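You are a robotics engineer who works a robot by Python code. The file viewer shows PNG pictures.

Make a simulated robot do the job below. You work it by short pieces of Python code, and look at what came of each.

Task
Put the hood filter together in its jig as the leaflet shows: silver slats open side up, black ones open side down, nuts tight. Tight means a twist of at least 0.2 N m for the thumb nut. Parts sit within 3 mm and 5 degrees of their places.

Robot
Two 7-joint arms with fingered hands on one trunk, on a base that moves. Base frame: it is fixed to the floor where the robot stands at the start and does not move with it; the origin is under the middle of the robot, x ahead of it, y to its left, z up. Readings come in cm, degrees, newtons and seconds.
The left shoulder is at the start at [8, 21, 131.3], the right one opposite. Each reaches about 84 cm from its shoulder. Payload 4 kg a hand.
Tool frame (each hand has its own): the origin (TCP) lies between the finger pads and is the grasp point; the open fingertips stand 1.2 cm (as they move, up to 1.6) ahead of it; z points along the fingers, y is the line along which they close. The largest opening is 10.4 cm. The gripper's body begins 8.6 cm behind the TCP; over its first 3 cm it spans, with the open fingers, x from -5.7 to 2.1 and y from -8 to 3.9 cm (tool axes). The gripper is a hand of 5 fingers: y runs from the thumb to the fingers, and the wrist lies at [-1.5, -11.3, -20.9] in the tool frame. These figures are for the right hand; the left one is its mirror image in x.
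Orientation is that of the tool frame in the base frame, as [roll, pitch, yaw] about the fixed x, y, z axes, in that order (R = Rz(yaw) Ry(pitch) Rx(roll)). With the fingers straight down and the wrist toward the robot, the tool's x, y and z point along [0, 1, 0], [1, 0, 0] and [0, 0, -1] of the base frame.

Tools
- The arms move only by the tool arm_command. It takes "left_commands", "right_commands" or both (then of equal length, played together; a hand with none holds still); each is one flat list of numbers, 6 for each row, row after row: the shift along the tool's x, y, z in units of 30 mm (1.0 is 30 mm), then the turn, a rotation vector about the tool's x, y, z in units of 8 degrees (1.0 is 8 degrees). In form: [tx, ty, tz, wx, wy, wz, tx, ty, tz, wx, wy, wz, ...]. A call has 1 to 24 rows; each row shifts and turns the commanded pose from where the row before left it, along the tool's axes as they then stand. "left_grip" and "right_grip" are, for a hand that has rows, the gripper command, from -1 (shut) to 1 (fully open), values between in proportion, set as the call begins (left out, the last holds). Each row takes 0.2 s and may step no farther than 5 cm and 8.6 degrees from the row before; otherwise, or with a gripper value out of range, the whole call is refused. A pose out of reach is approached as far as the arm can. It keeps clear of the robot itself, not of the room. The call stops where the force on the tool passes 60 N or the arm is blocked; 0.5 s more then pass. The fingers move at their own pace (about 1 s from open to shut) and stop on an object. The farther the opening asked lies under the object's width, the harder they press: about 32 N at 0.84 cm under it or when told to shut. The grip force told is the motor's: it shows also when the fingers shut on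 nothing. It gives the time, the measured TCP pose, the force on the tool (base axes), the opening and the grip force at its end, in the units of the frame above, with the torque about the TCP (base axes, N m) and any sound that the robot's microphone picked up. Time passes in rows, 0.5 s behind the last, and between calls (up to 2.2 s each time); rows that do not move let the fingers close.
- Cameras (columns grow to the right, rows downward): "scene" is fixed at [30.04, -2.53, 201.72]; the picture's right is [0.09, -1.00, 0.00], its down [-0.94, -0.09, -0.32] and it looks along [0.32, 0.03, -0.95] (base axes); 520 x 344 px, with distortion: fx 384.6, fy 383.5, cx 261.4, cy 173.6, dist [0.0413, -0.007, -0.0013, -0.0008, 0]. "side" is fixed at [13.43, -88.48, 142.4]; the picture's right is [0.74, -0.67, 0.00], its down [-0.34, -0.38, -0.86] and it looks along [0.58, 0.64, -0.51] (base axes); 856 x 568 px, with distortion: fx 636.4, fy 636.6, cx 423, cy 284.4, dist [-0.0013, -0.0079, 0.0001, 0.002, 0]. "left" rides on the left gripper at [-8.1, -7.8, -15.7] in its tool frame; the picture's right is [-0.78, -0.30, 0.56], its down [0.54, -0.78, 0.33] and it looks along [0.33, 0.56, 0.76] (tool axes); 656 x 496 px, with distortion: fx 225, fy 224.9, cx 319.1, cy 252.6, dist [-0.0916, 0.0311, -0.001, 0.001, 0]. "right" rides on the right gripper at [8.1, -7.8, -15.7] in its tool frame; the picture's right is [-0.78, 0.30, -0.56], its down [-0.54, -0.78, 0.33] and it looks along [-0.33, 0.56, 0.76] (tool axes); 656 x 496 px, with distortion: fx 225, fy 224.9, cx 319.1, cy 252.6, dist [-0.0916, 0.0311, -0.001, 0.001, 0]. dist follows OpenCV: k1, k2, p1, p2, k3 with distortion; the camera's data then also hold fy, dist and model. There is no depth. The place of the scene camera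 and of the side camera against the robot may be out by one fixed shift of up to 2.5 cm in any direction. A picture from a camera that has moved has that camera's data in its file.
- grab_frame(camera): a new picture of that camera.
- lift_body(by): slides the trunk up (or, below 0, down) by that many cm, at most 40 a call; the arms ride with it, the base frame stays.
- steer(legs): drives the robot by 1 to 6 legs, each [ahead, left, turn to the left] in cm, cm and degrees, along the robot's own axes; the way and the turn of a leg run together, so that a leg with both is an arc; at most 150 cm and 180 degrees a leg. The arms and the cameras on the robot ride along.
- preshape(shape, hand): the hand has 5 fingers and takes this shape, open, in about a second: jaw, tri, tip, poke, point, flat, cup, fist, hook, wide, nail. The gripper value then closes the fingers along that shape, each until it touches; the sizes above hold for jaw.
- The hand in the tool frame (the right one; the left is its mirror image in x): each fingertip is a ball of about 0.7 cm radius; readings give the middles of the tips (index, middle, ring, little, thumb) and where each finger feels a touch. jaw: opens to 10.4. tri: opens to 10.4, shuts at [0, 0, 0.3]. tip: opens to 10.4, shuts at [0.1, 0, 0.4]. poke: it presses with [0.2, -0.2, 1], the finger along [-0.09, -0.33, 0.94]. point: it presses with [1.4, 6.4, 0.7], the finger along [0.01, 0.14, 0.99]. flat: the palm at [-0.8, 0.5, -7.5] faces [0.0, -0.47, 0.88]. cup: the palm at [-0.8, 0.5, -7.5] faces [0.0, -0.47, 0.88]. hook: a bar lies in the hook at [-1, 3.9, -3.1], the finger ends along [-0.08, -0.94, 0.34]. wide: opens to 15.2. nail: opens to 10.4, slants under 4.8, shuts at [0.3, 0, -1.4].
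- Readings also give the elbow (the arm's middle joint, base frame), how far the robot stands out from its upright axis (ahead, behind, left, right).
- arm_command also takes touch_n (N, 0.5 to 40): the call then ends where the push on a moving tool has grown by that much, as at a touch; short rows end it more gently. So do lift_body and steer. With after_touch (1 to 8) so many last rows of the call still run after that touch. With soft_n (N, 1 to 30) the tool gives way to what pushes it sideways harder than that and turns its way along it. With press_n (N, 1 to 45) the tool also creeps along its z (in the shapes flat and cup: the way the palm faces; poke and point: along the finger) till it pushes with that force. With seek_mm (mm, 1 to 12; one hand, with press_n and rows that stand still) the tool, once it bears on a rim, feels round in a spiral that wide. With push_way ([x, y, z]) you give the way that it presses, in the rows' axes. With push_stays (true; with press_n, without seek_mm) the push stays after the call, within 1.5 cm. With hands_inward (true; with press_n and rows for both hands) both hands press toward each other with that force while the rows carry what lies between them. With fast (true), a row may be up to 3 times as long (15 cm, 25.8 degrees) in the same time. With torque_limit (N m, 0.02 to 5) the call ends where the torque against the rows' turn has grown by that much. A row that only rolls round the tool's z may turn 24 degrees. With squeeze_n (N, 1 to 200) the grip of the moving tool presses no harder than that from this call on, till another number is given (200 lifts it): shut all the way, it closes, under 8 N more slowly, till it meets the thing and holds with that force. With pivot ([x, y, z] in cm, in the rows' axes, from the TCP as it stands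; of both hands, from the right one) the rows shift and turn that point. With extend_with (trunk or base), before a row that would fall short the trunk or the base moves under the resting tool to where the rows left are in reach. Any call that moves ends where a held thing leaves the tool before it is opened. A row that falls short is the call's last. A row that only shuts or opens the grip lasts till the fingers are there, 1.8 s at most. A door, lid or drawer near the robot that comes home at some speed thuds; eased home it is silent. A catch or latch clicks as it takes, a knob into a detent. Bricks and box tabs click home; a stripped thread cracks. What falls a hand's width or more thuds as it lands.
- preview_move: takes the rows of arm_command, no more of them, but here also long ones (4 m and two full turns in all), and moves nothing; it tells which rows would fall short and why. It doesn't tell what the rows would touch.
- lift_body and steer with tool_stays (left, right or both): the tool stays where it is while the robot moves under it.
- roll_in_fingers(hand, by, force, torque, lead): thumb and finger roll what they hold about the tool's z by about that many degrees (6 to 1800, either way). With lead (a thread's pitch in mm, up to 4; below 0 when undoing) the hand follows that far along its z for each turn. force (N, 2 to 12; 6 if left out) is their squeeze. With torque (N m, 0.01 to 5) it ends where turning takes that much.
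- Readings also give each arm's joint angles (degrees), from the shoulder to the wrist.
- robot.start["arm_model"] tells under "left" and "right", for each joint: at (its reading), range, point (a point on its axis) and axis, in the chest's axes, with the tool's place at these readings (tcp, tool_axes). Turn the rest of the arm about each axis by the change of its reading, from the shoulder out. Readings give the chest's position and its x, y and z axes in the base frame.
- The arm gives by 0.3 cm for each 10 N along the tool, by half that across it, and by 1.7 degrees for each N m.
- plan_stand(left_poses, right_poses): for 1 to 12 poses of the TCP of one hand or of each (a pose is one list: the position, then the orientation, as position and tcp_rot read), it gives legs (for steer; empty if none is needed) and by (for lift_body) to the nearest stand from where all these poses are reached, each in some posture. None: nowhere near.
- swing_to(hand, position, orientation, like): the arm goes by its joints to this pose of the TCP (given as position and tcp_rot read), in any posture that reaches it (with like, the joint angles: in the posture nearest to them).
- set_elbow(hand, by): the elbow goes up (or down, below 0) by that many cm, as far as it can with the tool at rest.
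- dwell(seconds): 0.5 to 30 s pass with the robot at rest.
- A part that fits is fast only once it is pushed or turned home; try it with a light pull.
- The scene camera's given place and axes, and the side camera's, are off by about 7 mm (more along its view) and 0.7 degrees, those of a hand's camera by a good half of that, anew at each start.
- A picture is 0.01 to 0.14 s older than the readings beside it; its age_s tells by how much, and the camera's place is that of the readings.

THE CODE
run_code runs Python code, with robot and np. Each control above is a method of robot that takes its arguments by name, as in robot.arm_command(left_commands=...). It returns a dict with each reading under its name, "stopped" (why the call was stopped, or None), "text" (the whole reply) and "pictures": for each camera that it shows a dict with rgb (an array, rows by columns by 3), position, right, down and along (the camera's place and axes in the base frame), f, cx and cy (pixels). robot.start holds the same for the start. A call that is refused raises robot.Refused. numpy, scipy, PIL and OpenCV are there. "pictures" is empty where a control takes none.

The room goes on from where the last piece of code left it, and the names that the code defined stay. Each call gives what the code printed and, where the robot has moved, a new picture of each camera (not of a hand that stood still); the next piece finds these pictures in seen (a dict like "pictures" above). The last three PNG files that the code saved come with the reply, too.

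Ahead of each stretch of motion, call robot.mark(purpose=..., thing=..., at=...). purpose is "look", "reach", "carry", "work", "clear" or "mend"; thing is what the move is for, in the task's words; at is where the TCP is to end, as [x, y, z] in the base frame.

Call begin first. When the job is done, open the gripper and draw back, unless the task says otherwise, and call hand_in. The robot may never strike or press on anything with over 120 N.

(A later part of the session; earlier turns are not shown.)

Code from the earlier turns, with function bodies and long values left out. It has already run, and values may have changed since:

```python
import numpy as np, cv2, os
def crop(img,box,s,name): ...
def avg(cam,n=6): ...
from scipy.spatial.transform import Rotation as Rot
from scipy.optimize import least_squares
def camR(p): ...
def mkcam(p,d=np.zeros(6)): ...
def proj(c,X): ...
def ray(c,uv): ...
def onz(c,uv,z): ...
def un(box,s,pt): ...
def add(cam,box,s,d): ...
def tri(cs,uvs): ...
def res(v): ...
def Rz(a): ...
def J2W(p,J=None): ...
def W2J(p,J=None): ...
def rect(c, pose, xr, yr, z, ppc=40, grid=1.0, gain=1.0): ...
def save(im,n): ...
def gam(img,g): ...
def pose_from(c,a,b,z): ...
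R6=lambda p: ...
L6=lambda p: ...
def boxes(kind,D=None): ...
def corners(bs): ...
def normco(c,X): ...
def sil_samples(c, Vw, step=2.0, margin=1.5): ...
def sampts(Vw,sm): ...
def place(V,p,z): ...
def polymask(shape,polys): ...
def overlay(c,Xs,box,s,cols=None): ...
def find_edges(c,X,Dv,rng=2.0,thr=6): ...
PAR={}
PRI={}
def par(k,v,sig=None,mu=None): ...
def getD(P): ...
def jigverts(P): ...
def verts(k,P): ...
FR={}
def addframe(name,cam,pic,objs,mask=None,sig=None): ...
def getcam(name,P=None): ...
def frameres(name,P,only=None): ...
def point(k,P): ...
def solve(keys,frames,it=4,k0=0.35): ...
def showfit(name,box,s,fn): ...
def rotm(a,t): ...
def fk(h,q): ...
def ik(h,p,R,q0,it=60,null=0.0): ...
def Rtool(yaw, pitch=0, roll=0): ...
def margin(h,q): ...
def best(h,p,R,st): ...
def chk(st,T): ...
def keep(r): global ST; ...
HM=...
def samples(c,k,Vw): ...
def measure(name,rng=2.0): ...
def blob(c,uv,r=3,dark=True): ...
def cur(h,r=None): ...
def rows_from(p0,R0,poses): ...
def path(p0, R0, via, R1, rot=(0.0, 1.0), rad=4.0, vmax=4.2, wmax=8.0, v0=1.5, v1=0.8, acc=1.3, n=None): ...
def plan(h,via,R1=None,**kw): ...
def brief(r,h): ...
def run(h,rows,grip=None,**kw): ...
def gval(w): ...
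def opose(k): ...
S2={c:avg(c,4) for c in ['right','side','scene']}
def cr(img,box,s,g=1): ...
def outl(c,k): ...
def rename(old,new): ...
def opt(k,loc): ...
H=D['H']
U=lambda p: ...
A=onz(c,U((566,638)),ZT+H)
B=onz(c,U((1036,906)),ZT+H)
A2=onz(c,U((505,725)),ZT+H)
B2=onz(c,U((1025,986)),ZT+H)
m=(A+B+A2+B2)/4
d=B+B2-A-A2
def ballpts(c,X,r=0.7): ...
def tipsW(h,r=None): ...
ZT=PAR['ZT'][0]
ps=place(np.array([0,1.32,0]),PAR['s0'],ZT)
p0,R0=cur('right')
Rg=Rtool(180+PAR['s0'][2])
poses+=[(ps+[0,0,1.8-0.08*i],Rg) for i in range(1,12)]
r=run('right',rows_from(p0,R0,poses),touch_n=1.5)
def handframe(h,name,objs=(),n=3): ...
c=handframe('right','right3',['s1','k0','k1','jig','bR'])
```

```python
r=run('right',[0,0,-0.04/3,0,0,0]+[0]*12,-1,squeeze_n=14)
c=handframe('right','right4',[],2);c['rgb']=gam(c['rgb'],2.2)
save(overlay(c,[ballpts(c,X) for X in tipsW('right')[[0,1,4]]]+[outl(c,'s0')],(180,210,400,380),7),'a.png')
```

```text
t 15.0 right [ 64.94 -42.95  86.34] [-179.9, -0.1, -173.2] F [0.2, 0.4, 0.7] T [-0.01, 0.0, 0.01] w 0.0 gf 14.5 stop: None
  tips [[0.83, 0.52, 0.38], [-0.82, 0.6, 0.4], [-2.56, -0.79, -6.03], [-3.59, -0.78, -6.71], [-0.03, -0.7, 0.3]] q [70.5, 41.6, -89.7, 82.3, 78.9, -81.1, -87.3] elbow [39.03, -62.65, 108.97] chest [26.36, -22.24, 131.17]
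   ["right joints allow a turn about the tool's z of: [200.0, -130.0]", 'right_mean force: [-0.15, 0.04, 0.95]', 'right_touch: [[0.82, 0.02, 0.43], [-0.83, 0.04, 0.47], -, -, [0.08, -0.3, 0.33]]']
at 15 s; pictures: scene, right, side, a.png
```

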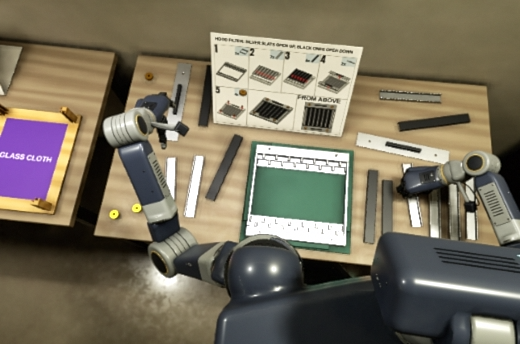

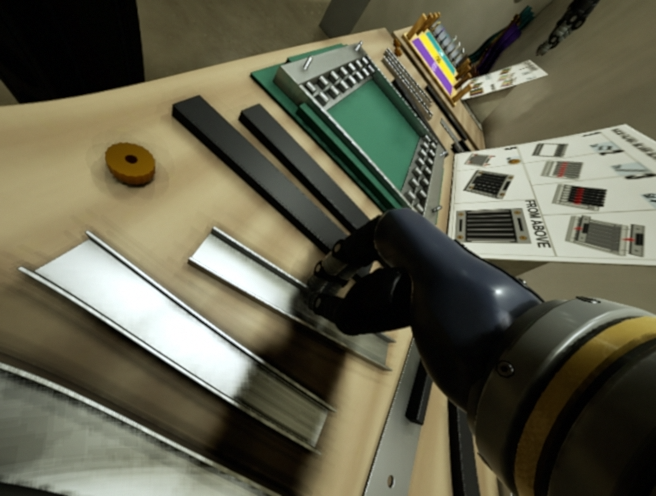

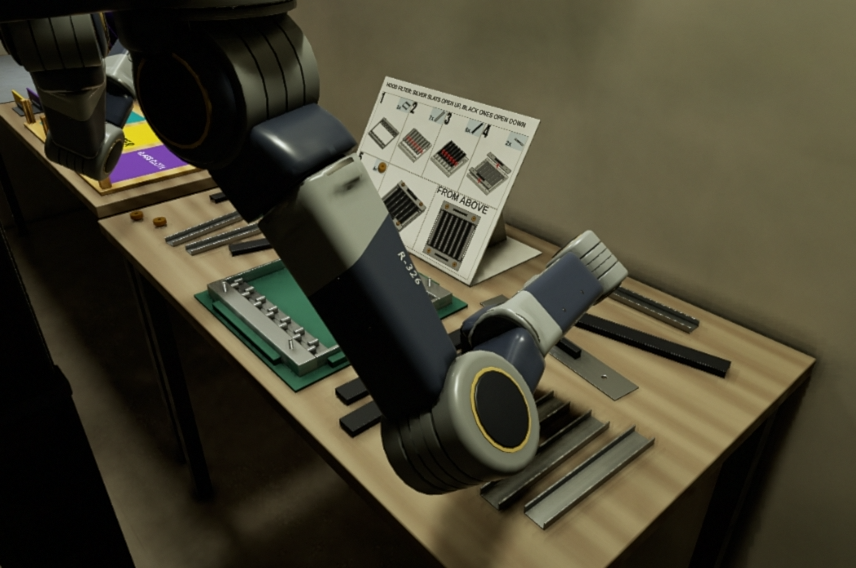

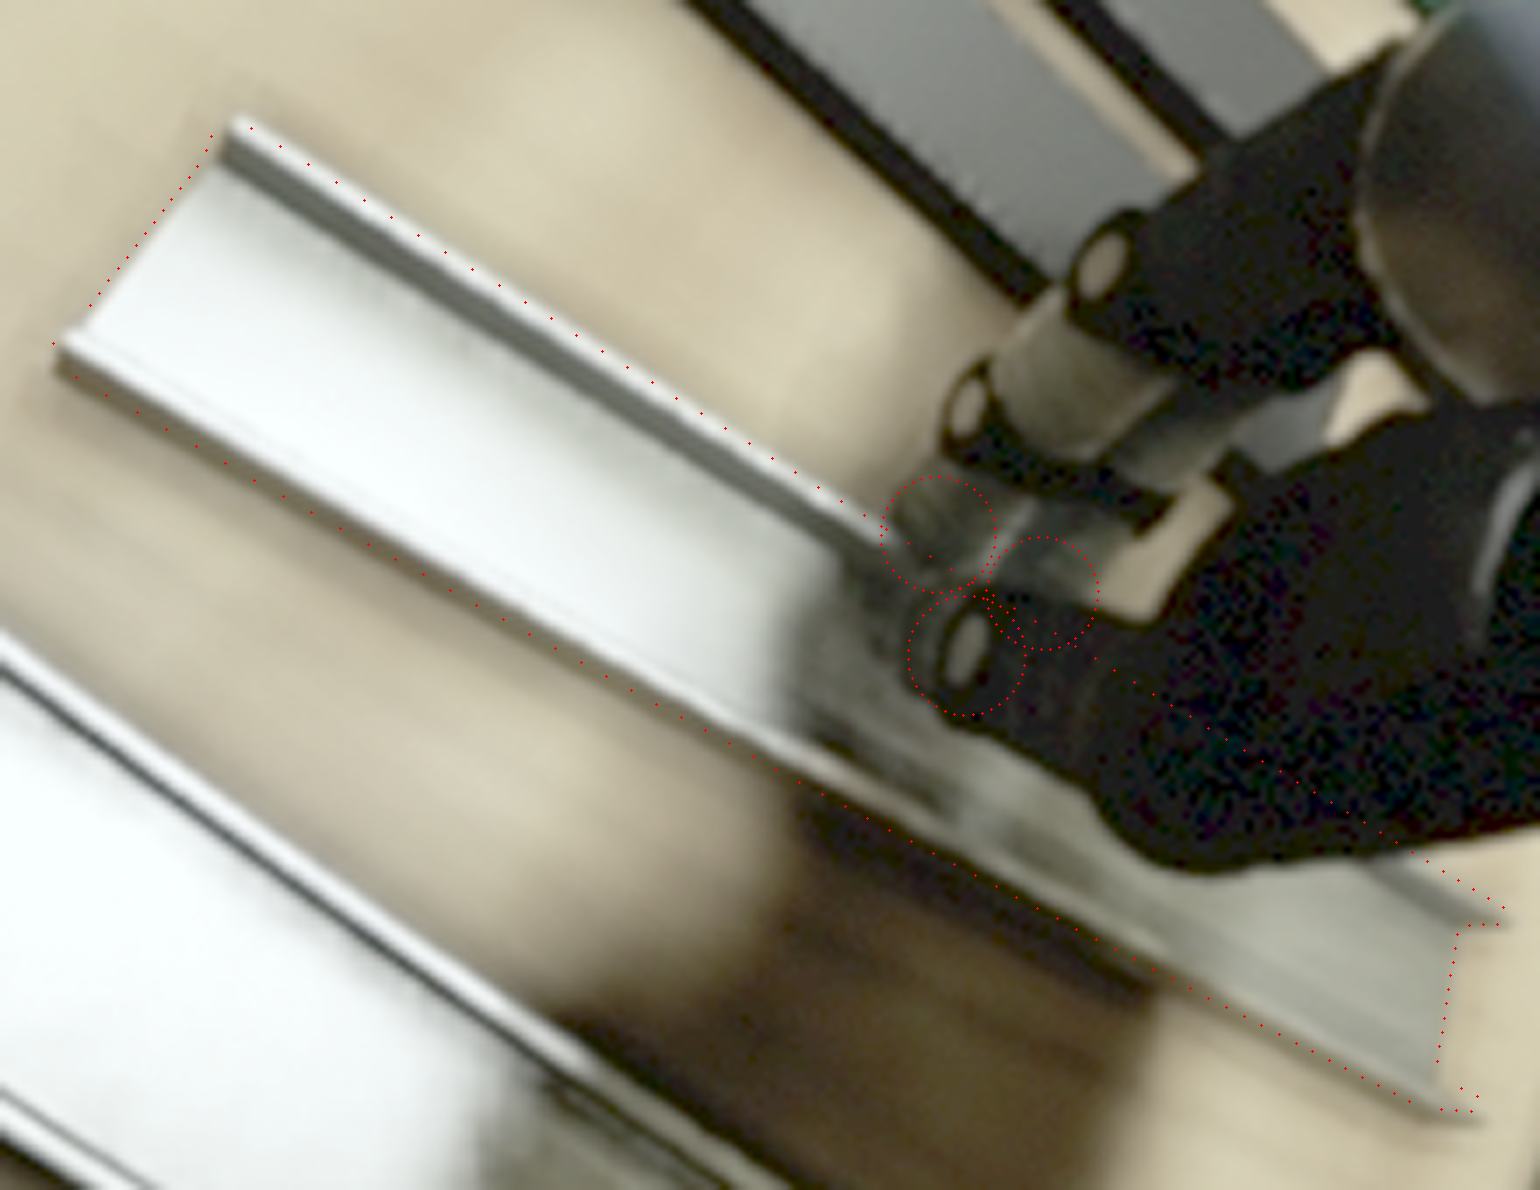

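```python
def jw(x,y,z): return J2W([x,y,z],PAR['jig'])
jy=PAR['jig'][2]
p0,R0=cur('right');Rg=Rtool(180+jy)
tgt=jw(0,-12+1.46,89.4)
robot.mark(purpose='carry',thing='silver slat',at=[float(x) for x in jw(0,-12+1.46,87.2)])
rows=plan('right',[p0+[0,0,6],tgt+[0,0,3],tgt],Rg,rot=(0.1,0.85),rad=[4.5,2.7],v0=0.7,vmax=3.5)
r=run('right',rows)
c=handframe('right','right5',['k0','k1','jig','bR'],4)
measure('right5',2);print(np.median(abs(frameres('right5',PAR))))
showfit('right5',(0,20,470,496),3,'c.png')
```

```text
t 17.7 right [ 61.8  -19.95  89.67] [-180.0, 0.0, 178.4] F [-0.5, -0.7, -0.7] T [0.02, 0.0, 0.01] w 0.0 gf 13.9 stop: None
  tips [[0.83, 0.52, 0.38], [-0.95, 0.4, 0.45], [-2.51, -0.37, -6.59], [-3.68, -0.55, -7.11], [-0.03, -0.7, 0.3]] q [40.8, 32.8, -88.4, 95.6, 56.5, -66.3, -41.1] elbow [45.13, -55.37, 106.2] chest [26.38, -22.19, 131.22]
   ["right joints allow a turn about the tool's z of: [220.0, -160.0]", 'right_touch: [[0.83, 0.1, 0.43], [-0.98, -0.03, 0.46], -, -, [-0.17, -0.17, 0.3]]']
0.7854170157784566
at 18 s; pictures: scene, right, side, c.png
```

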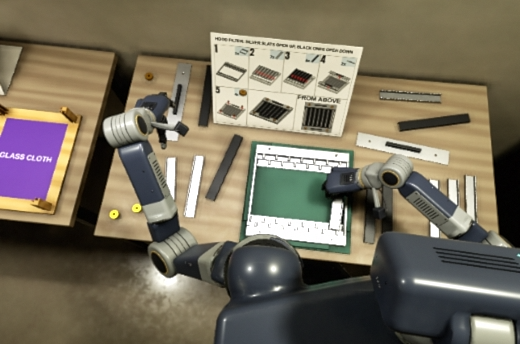

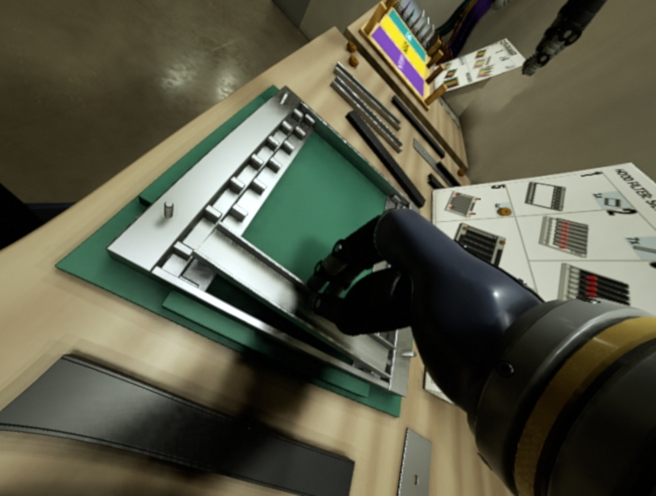

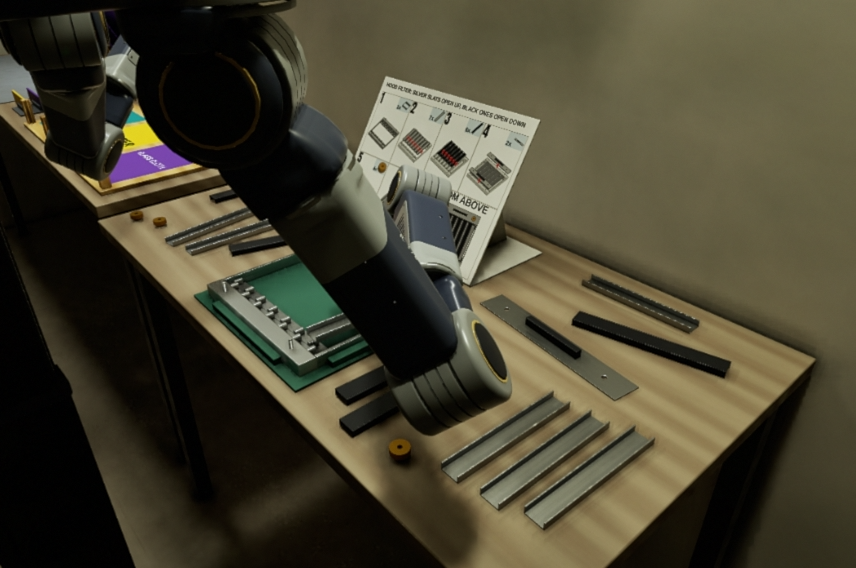

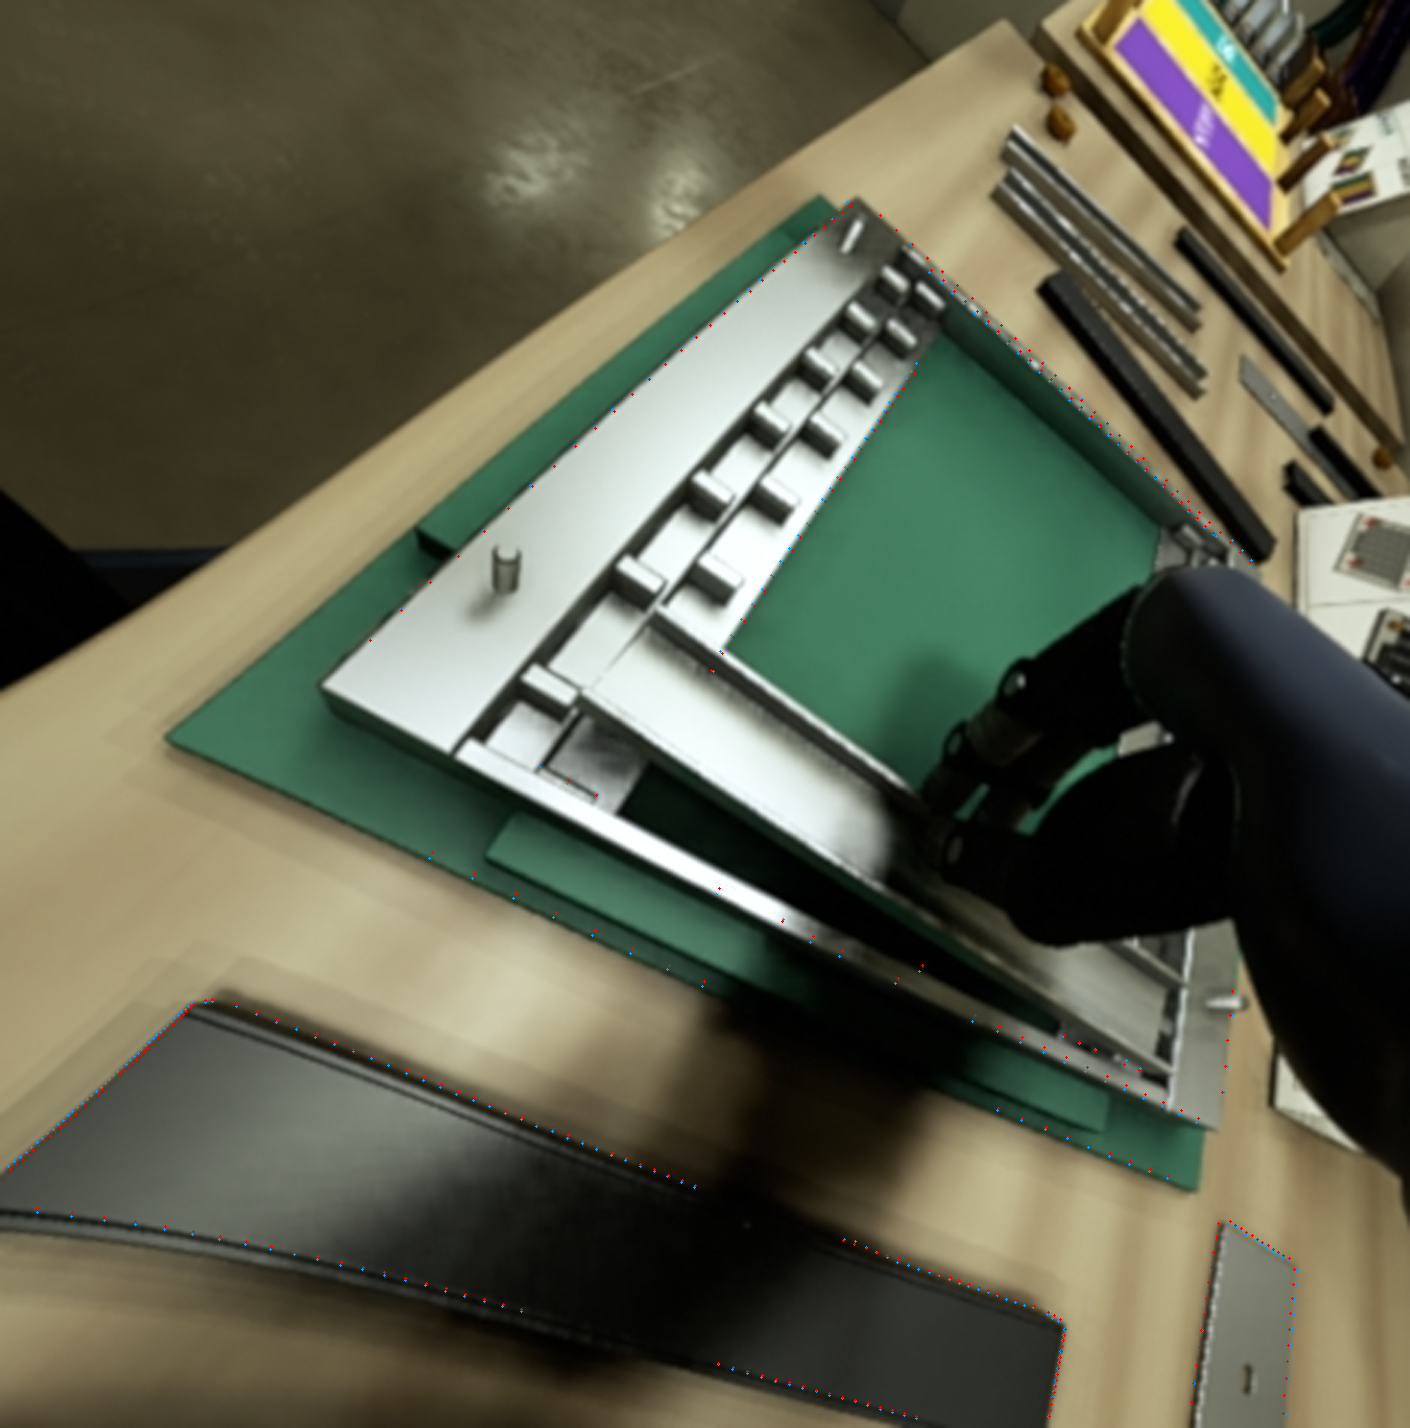

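```python
PRI['ZT']=(np.array([85.0]),np.array([0.07]))
PRI['dim']=(np.array([20.0,23.1,2.8,1.2,.15,29.3,4.8,.15]),np.array([.3,.3,.2,.2,.005,.3,.2,.03]))
m=HM['right']|polymask((496,656),[[(215,218),(400,345),(392,380),(190,256)]]); FR['right5']['mask']=m
FR['right5']['objs']=['jig','bR']
FR['right2']['objs'].remove('s0'); del FR['side2']
FR['right3']['pts']={'Pn0':blob(FR['right3']['pic'],un((0,20),3,(394,417)),9)}
def ba(rngs=(2,1.2),it=3,show=True):
    fr=[f for f in FR if FR[f]['objs']]
    keys=[k for k in PAR if not (k.startswith('e_') and k[2:] not in fr)]
    for rng in rngs:
        for f in fr: measure(f,rng)
        sd=solve(keys,fr,it)
    if show:
        for k in keys: print(k,PAR[k],sd[k])
        for f in fr: r=frameres(f,PAR);print(f,len(r),round(np.median(abs(r)),2))
ba()
c=getcam('right5')
crop(gam(c['rgb'],0.8),(140,170,280,290),10,'a.png');crop(gam(c['rgb'],1.5),(330,310,430,410),10,'b.png')
ZT=PAR['ZT'][0]
save(np.vstack([rect(c,PAR['jig'],(-15,-7),(-16,2),ZT+h,70) for h in (0.92,1.7)]),'c.png')
```

```text
scene [ 0.06  0.41  0.7  -0.06 -0.13  0.58] [0.43 0.44 0.41 0.15 0.11 0.09]
side [-0.15 -0.69 -0.11 -0.06  0.06  0.43] [0.43 0.42 0.42 0.03 0.08 0.05]
left [ 0.03 -0.29 -0.45  0.22  0.09 -0.24] [0.12 0.1  0.1  0.09 0.11 0.1 ]
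right [-0.44  0.12  0.11 -0.03 -0.08 -0.19] [0.06 0.05 0.07 0.06 0.06 0.07]
shift [-0.45  1.05 -0.67] [0.44 0.42 0.42]
ZT [84.99] [0.07]
dim [20.02 22.99  2.79  1.19  0.15 29.29  4.88  0.19] [0.03 0.04 0.01 0.01 0.   0.06 0.03 0.02]
s0 [ 64.92 -44.28   6.53] [2. 2. 5.]
s1 [ 60.3  -51.    -2.85] [0.05 0.05 0.09]
s2 [ 60.89 -56.71  -2.5 ] [0.06 0.06 0.09]
s3 [ 62.68 -61.86  -3.57] [0.07 0.07 0.12]
s4 [ 98.99 -45.23  89.74] [0.09 0.09 0.22]
s5 [62.62 22.92 -1.31] [0.08 0.07 0.14]
s6 [61.29 30.36  7.2 ] [0.09 0.08 0.13]
k0 [ 60.42 -31.87  -3.71] [0.04 0.04 0.11]
k1 [ 57.39 -36.7   -1.76] [0.05 0.04 0.11]
k2 [ 90.12 -52.36 101.88] [0.08 0.09 0.18]
k3 [ 69.44  14.23 -17.21] [0.08 0.07 0.11]
k4 [78.93 42.53 -1.91] [0.12 0.1  0.21]
k5 [94.5  22.89 -0.09] [0.11 0.09 0.18]
bR [ 80.4  -42.09  81.1 ] [0.06 0.06 0.11]
bL [92.   32.59 -1.82] [0.12 0.1  0.16]
jig [62.15 -9.65 -1.58] [0.05 0.05 0.09]
jd [16.42  0.3  14.5  14.65  2.7  14.01  8.04  0.9  11.85] [0.02 0.05 0.02 0.02 0.01 0.02 0.02 0.03 0.3 ]
e_left0 [ 0.01 -0.01 -0.    0.   -0.   -0.05] [0.04 0.04 0.04 0.07 0.07 0.07]
e_right0 [ 0.01  0.01 -0.    0.08  0.03 -0.03] [0.04 0.04 0.04 0.05 0.06 0.05]
PleafL [84.47 19.42 85.59] [0.12 0.1  0.11]
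PleafR [ 82.91 -22.59  85.45] [0.13 0.1  0.13]
PleafTL [ 99.29  18.81 111.64] [0.17 0.14 0.13]
PleafTR [ 97.63 -23.26 111.73] [0.15 0.11 0.1 ]
Pn0 [ 48.32 -43.98  86.42] [0.06 0.06 0.08]
Pn1 [53.76 38.97 86.49] [0.11 0.1  0.12]
Pn2 [51.31 45.24 86.81] [0.13 0.12 0.13]
Pn3 [99.75 43.32 86.35] [0.2  0.16 0.17]
PsNLt [49.26  1.29 89.36] [0.13 0.12 0.17]
PsFLt [75.82  0.55 89.33] [0.16 0.13 0.17]
PpFL [79.04  6.42 85.38] [0.11 0.09 0.12]
e_left1 [-0.04  0.02 -0.03  0.03  0.02  0.04] [0.07 0.06 0.06 0.08 0.08 0.07]
e_right1 [-0.04 -0.03 -0.02 -0.01  0.05 -0.07] [0.06 0.06 0.04 0.06 0.07 0.06]
e_right2 [-0.01  0.02  0.02 -0.05 -0.03  0.  ] [0.03 0.03 0.02 0.05 0.05 0.05]
s0a [ 62.11 -43.68   6.54] [0.05 0.05 0.13]
e_right3 [-0.02  0.01 -0.06 -0.04 -0.06 -0.02] [0.03 0.03 0.02 0.05 0.05 0.05]
e_right5 [ 0.03 -0.03  0.05  0.02  0.02  0.07] [0.03 0.03 0.03 0.05 0.06 0.05]
scene0 1294 0.22
side0 1833 0.13
left0 574 0.15
right0 556 0.16
left1 683 0.14
right1 1067 0.24
right2 707 0.14
right3 667 0.15
right5 209 0.19
at 18 s; pictures: a.png, b.png, c.png
```

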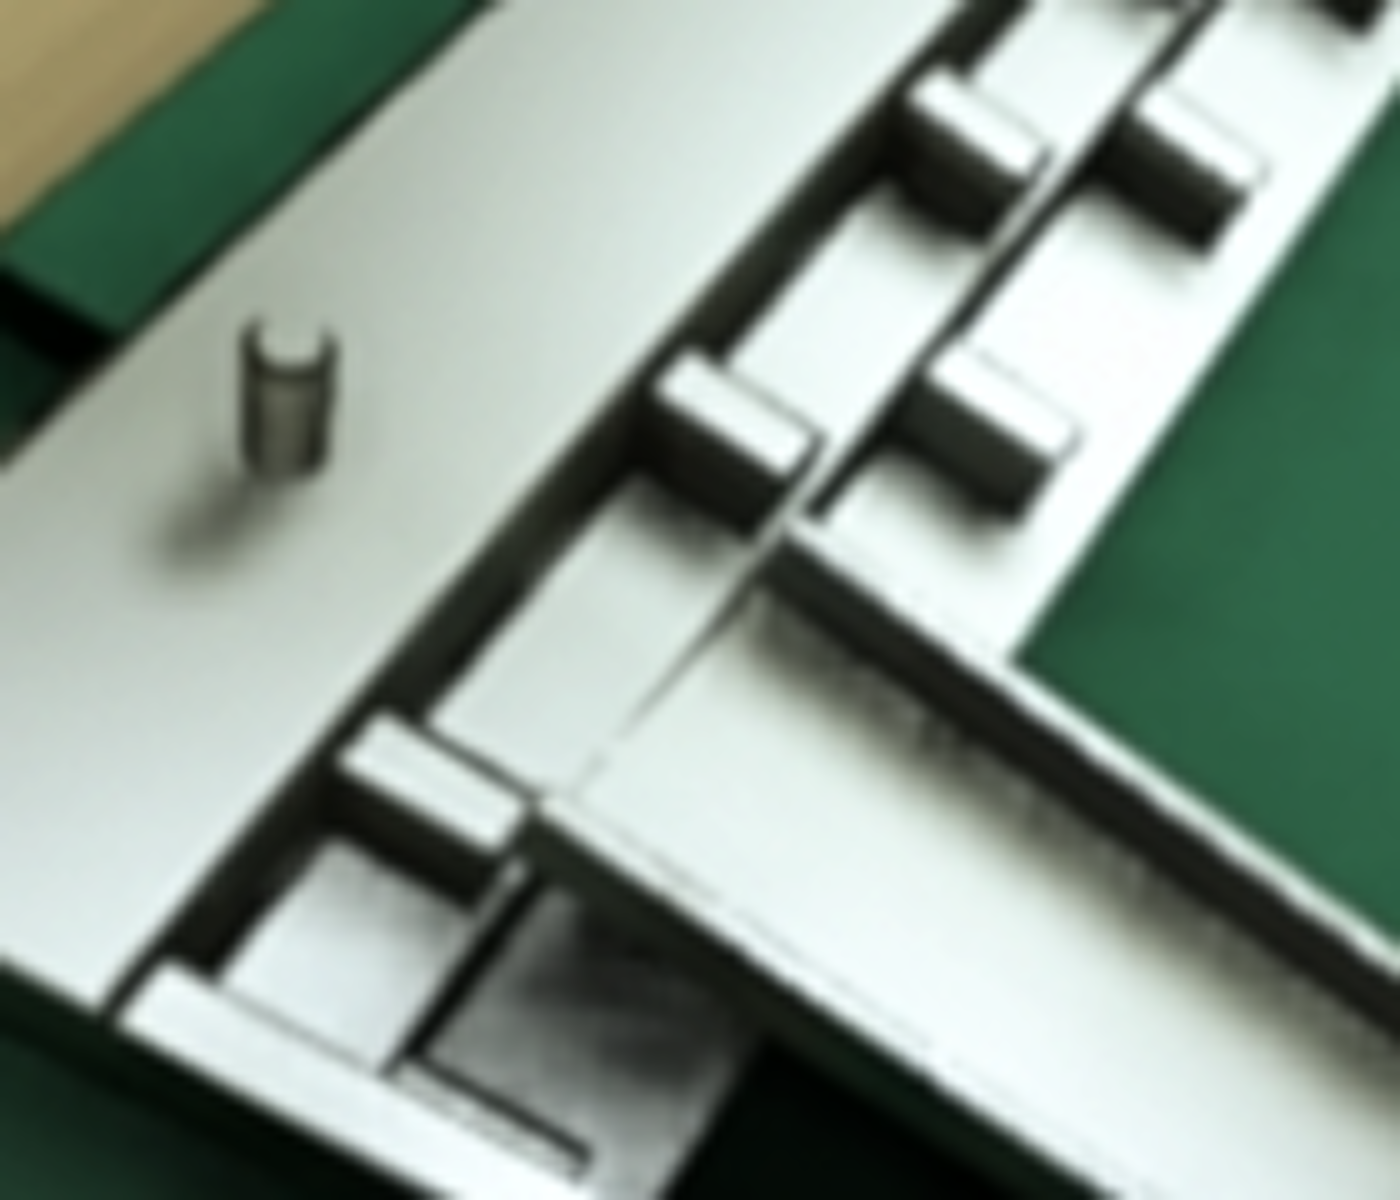

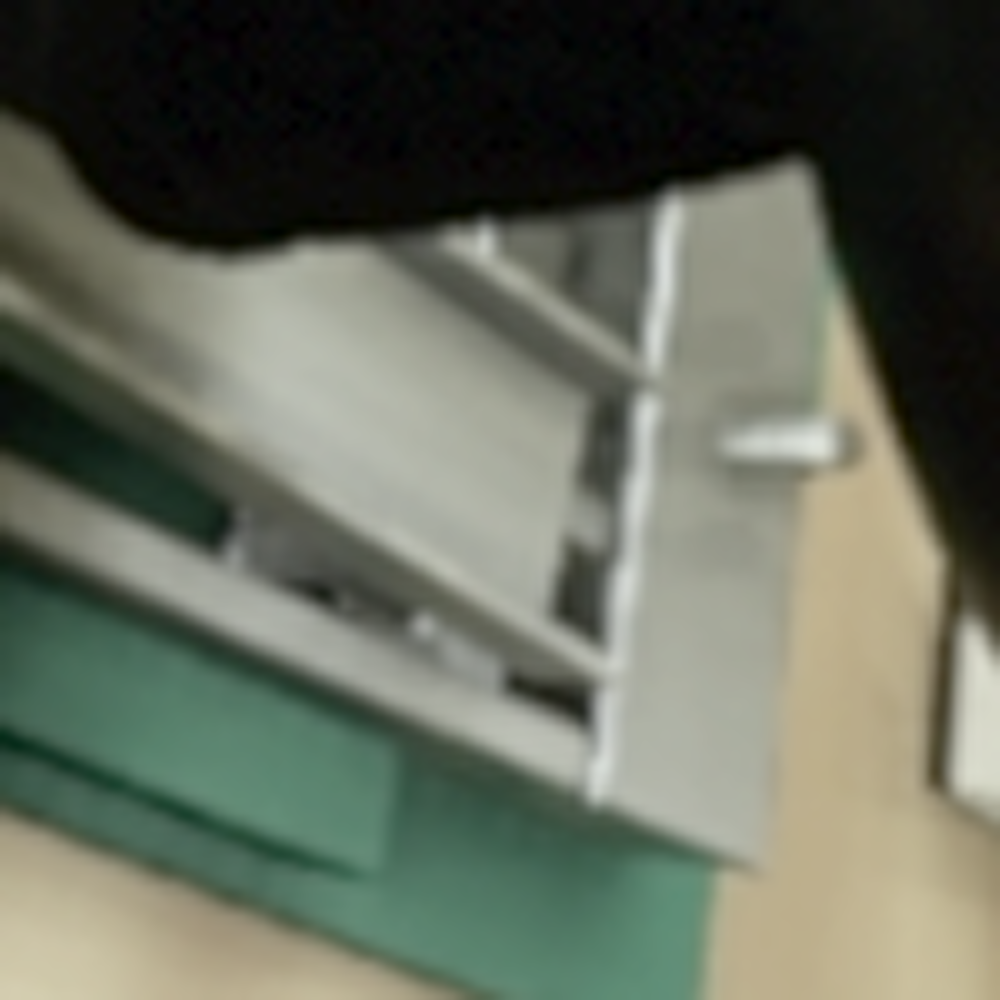

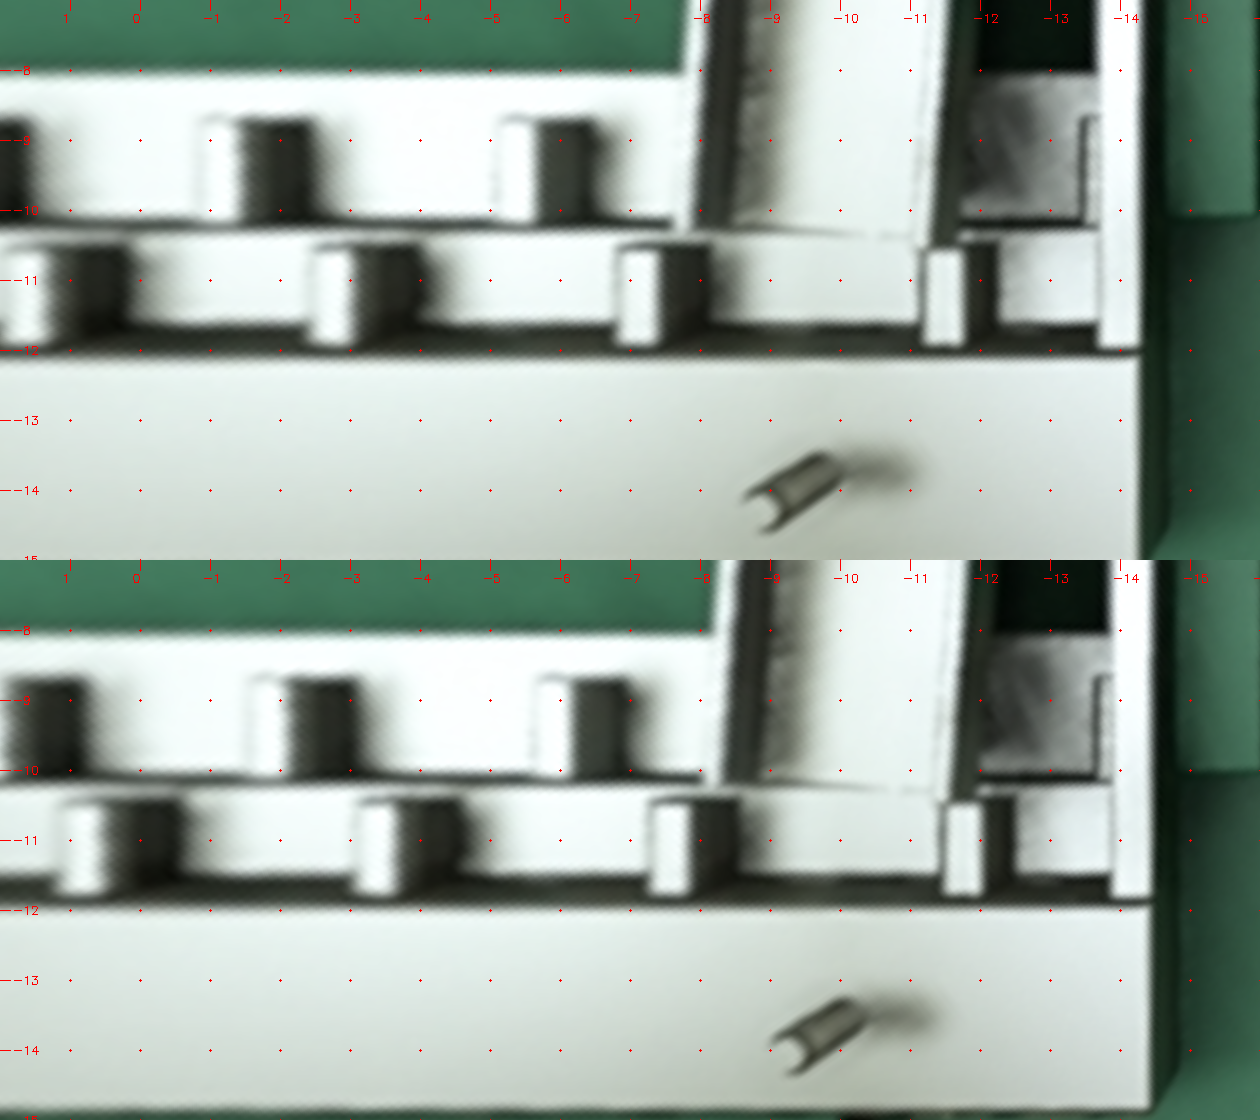

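```python
SW,SH,STk=2.8,1.2,0.15
def part_model(kind):
    if kind=='s':
        L=10.0;w=SW/2;t=STk;H=SH
        bs=[(-L,L,-w,w,0,t),(-L,L,-w,-w+t,0,H),(-L,L,w-t,w,0,H)]
        prof=[(-w,0),(-w,H),(-w+t,H),(-w+t,t),(w-t,t),(w-t,H),(w,H),(w,0)]
    elif kind=='k':
        L=11.5;w=SW/2;t=STk;H=SH
        bs=[(-L,L,-w,w,H-t,H),(-L,L,-w,-w+t,0,H),(-L,L,w-t,w,0,H)]
        prof=[(-w,H),(-w,0),(-w+t,0),(-w+t,H-t),(w-t,H-t),(w-t,0),(w,0),(w,H)]
    X=[];Dv=[]
    for j,(y,z_) in enumerate(prof):
        for x in np.arange(-L+.3,L-.29,.25): X.append((x,y,z_));Dv.append((1,0,0))
        y2,z2=prof[(j+1)%8];l=np.hypot(y2-y,z2-z_)
        if l>.5:
            for sx in(-L,L):
                for a in np.arange(.25,l-.24,.12)/l: X.append((sx,y+a*(y2-y),z_+a*(z2-z_)));Dv.append((0,y2-y,z2-z_))
    return np.array(X,float),np.array(Dv,float),np.array(bs,float)
MOD={k:part_model(k) for k in 'sk'}
def visible(X,eye,bs):
    d=eye-X; vis=np.ones(len(X),bool)
    for b in bs:
        lo=b[::2]+.004;hi=b[1::2]-.004
        with np.errstate(divide='ignore',invalid='ignore'):
            t1=(lo-X)/d;t2=(hi-X)/d
        tn=np.minimum(t1,t2).max(1);tf=np.maximum(t1,t2).min(1); vis&=~((tf>np.maximum(tn,0))&(tn<1))
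    return vis
def T6(v): return np.array(v[:3],float),Rot.from_euler('xyz',v[3:],degrees=True).as_matrix()
def V6(p,R): return np.r_[p,Rot.from_matrix(R).as_euler('xyz',degrees=True)]
def comp(A,B): return A[0]+A[1]@B[0],A[1]@B[1]
def inv(A): return -A[1].T@A[0],A[1].T
def app(A,X): return np.asarray(X,float)@A[1].T+A[0]
def fitpart(kind,views,T0,sig,clicks=(),rngs=(1.2,1.0),anchor=(0,0,0),thr=8):
    # T0 prior pose (world); steps in the part's own axes about anchor
    X,Dv,bs=MOD[kind]; an=np.array(anchor,float)
    def TT(d):
        R=Rot.from_rotvec(np.radians(d[3:])).as_matrix(); return comp(T0,(d[:3]+an-R@an,R))
    def rs(d,ms,wc):
        T=TT(d); r=[d/np.array(sig)*0.5]
        for c,x,u in clicks: r.append((proj(c,app(T,x))-u)*wc)
        for c,x,u,nn in ms: r.append(((proj(c,app(T,x))-u)*nn).sum(1)*0.5)
        return np.concatenate(r)
    d=np.zeros(6)
    if clicks: d=least_squares(rs,d,args=([],1.)).x
    dc=d.copy(); ms=[]
    for rng in rngs:
        T=TT(d); ms=[]
        for c in views:
            v_=visible(X,app(inv(T),c['t']),bs); u,nn,ok=find_edges(c,app(T,X[v_]),Dv[v_]@T[1].T,rng,thr); ms.append((c,X[v_][ok],u[ok],nn[ok]))
        def rs2(d):
            r=rs(d,ms,0.7); n0=6+2*len(clicks); e=r[n0:]; r[n0:]=np.sign(e)*0.2*np.sqrt(np.log1p((e/0.2)**2)); return r
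        d=least_squares(rs2,d).x
    return TT(d),d,dc,ms
def drawpart(c,kind,T,box,s,g=1.5,ms=None):
    X,Dv,bs=MOD[kind]; v_=visible(X,app(inv(T),c['t']),bs); c=dict(c); c['rgb']=gam(c['rgb'],g)
    return overlay(c,[app(T,X[v_])],box,s)
def tcp(h): return cur(h)
# in-hand prior: part x along -tool x (right hand at yaw 180), bottom 1.34 under the TCP
G0=(np.array([0.0,-0.08-1.325,1.34]),np.diag([-1.,1,-1]))
c=getcam('right5');c['mask']=HM['right']; yw=SW/2-STk/2
A=lambda p:un((140,170),10,p);B=lambda p:un((330,310),10,p)
ck=[(c,(-10,yw,SH),A((793,522))),(c,(-10,-yw,SH),A((540,803))),(c,(10,yw,SH),B((660,378))),(c,(10,-yw,SH),B((610,672))),(c,(10,yw-.075,STk),B((588,400))),(c,(-10,yw-.075,STk),A((755,580)))]
Tt=cur('right')
T,d,dc,ms=fitpart('s',[c],comp(Tt,G0),[.3,.08,.08,5,3,5],ck,anchor=(0,yw,0.95))
print(dc,d);Tj=(jw(0,0,PAR['ZT'][0]),Rz(PAR['jig'][2]))
print('in jig',V6(*comp(inv(Tj),T)))
save(drawpart(c,'s',T,(180,205,410,380),7),'a.png')
sp=avg('side',3);addframe('sideT','side',sp,[]);save(drawpart(getcam('sideT'),'s',T,(280,295,380,365),12),'b.png')
```

```text
[ 0.1  -0.12  0.04  2.93  0.68 -3.84] [ 0.14 -0.2   0.13  3.48  1.45 -3.66]
in jig [ -0.03 -11.84   3.39   3.43   1.56  -3.63]
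at 18 s; pictures: a.png, b.png
```

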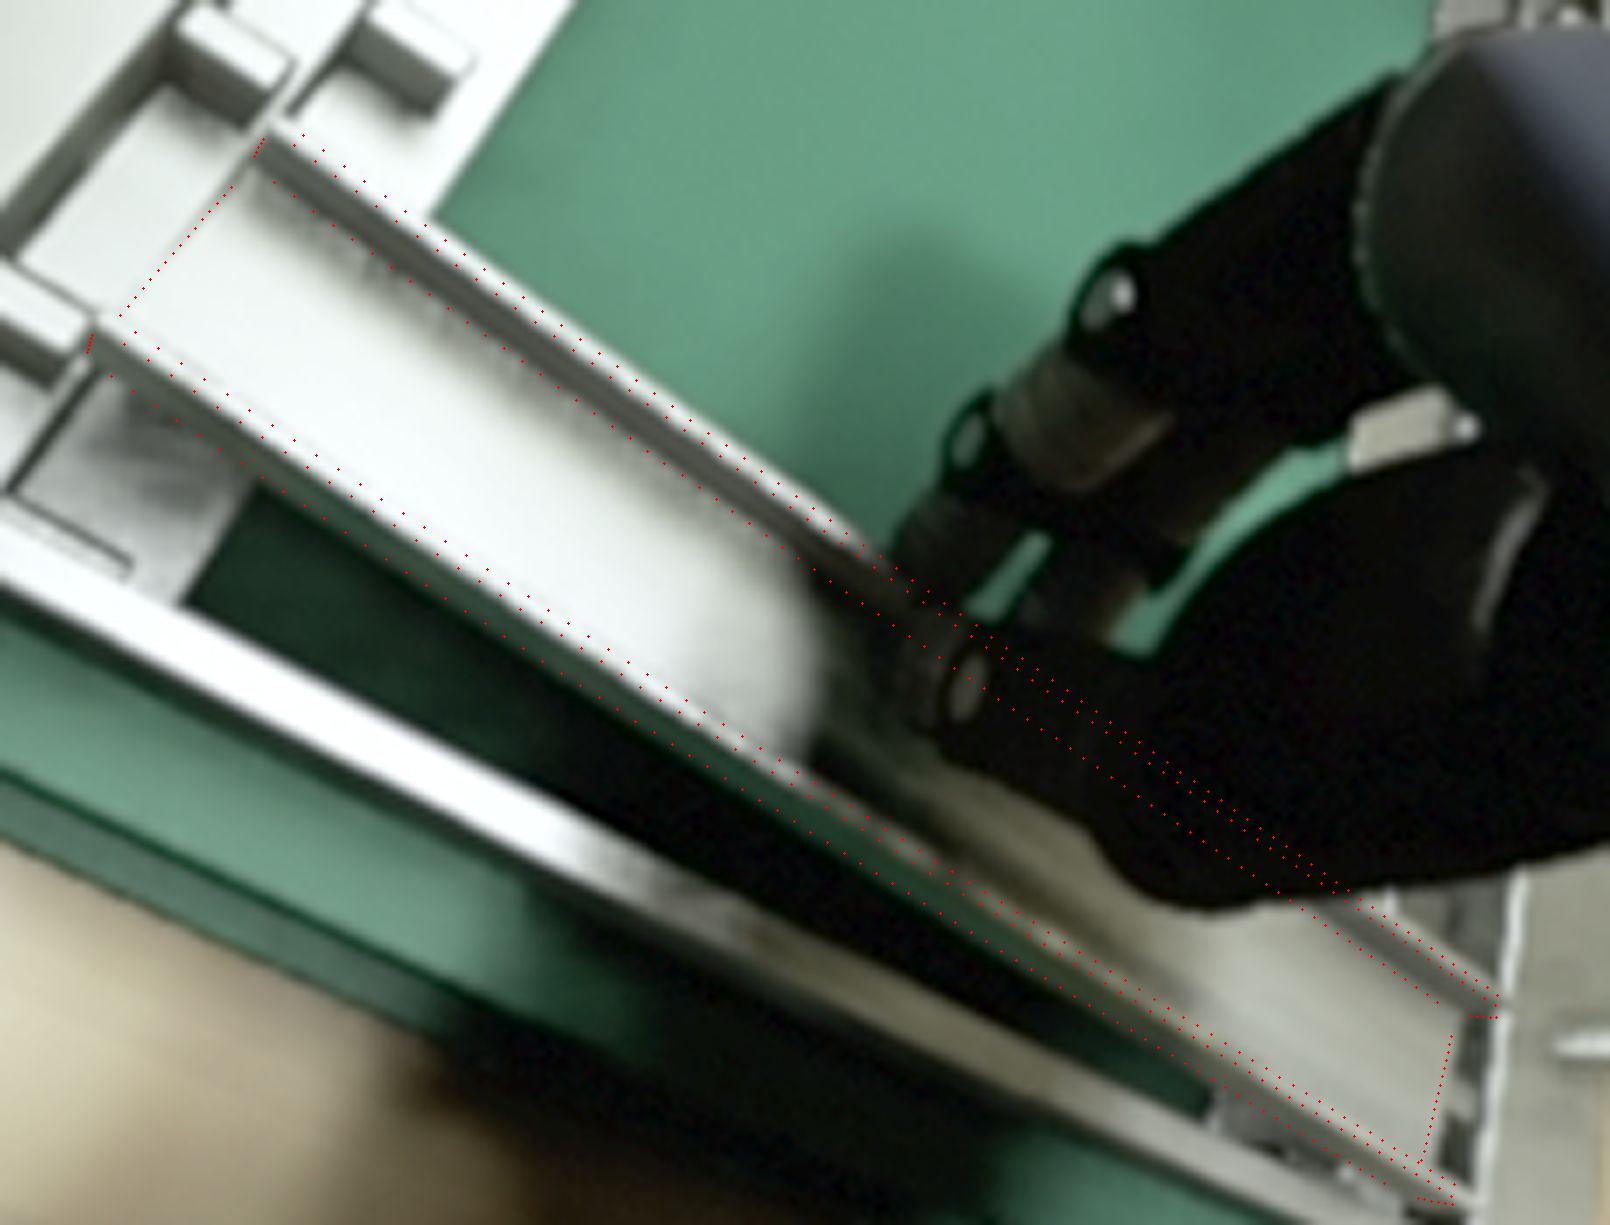

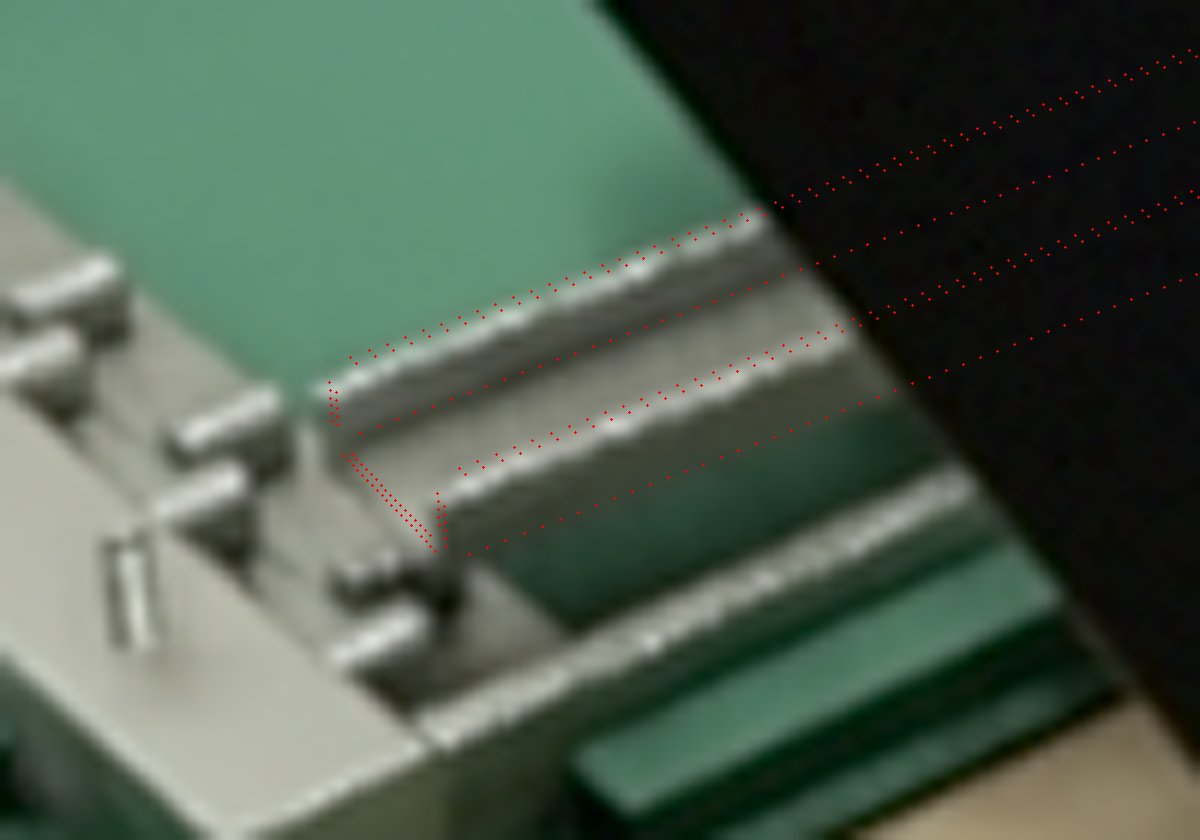

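```python
cs=getcam('sideT');cs['mask']=polymask((568,856),[[(325,290),(378,355),(500,440),(520,200),(300,200)]])
Cc=lambda p:un((280,295),12,p)
ck2=ck+[(cs,(-10,yw,SH),Cc((316,392))),(cs,(-10,-yw,SH),Cc((436,505)))]
T,d,dc,ms=fitpart('s',[c,cs],comp(Tt,G0),[.3,.08,.08,5,3,5],ck2,anchor=(0,yw,0.95))
print(dc,d);print('in jig',V6(*comp(inv(Tj),T)))
print('in hand',V6(*comp(inv(Tt),T)))
save(drawpart(c,'s',T,(180,205,410,380),7),'a.png');save(drawpart(cs,'s',T,(280,295,380,365),12),'b.png')
```

```text
[ 0.09 -0.09 -0.02  3.52  0.11 -4.04] [ 0.09 -0.12 -0.02  4.8  -0.14 -4.2 ]
in jig [ -0.06 -11.74   3.21   4.8    0.03  -4.22]
in hand [  -0.     -1.43    1.47 -175.2    -0.03 -175.8 ]
at 18 s; pictures: a.png, b.png
```

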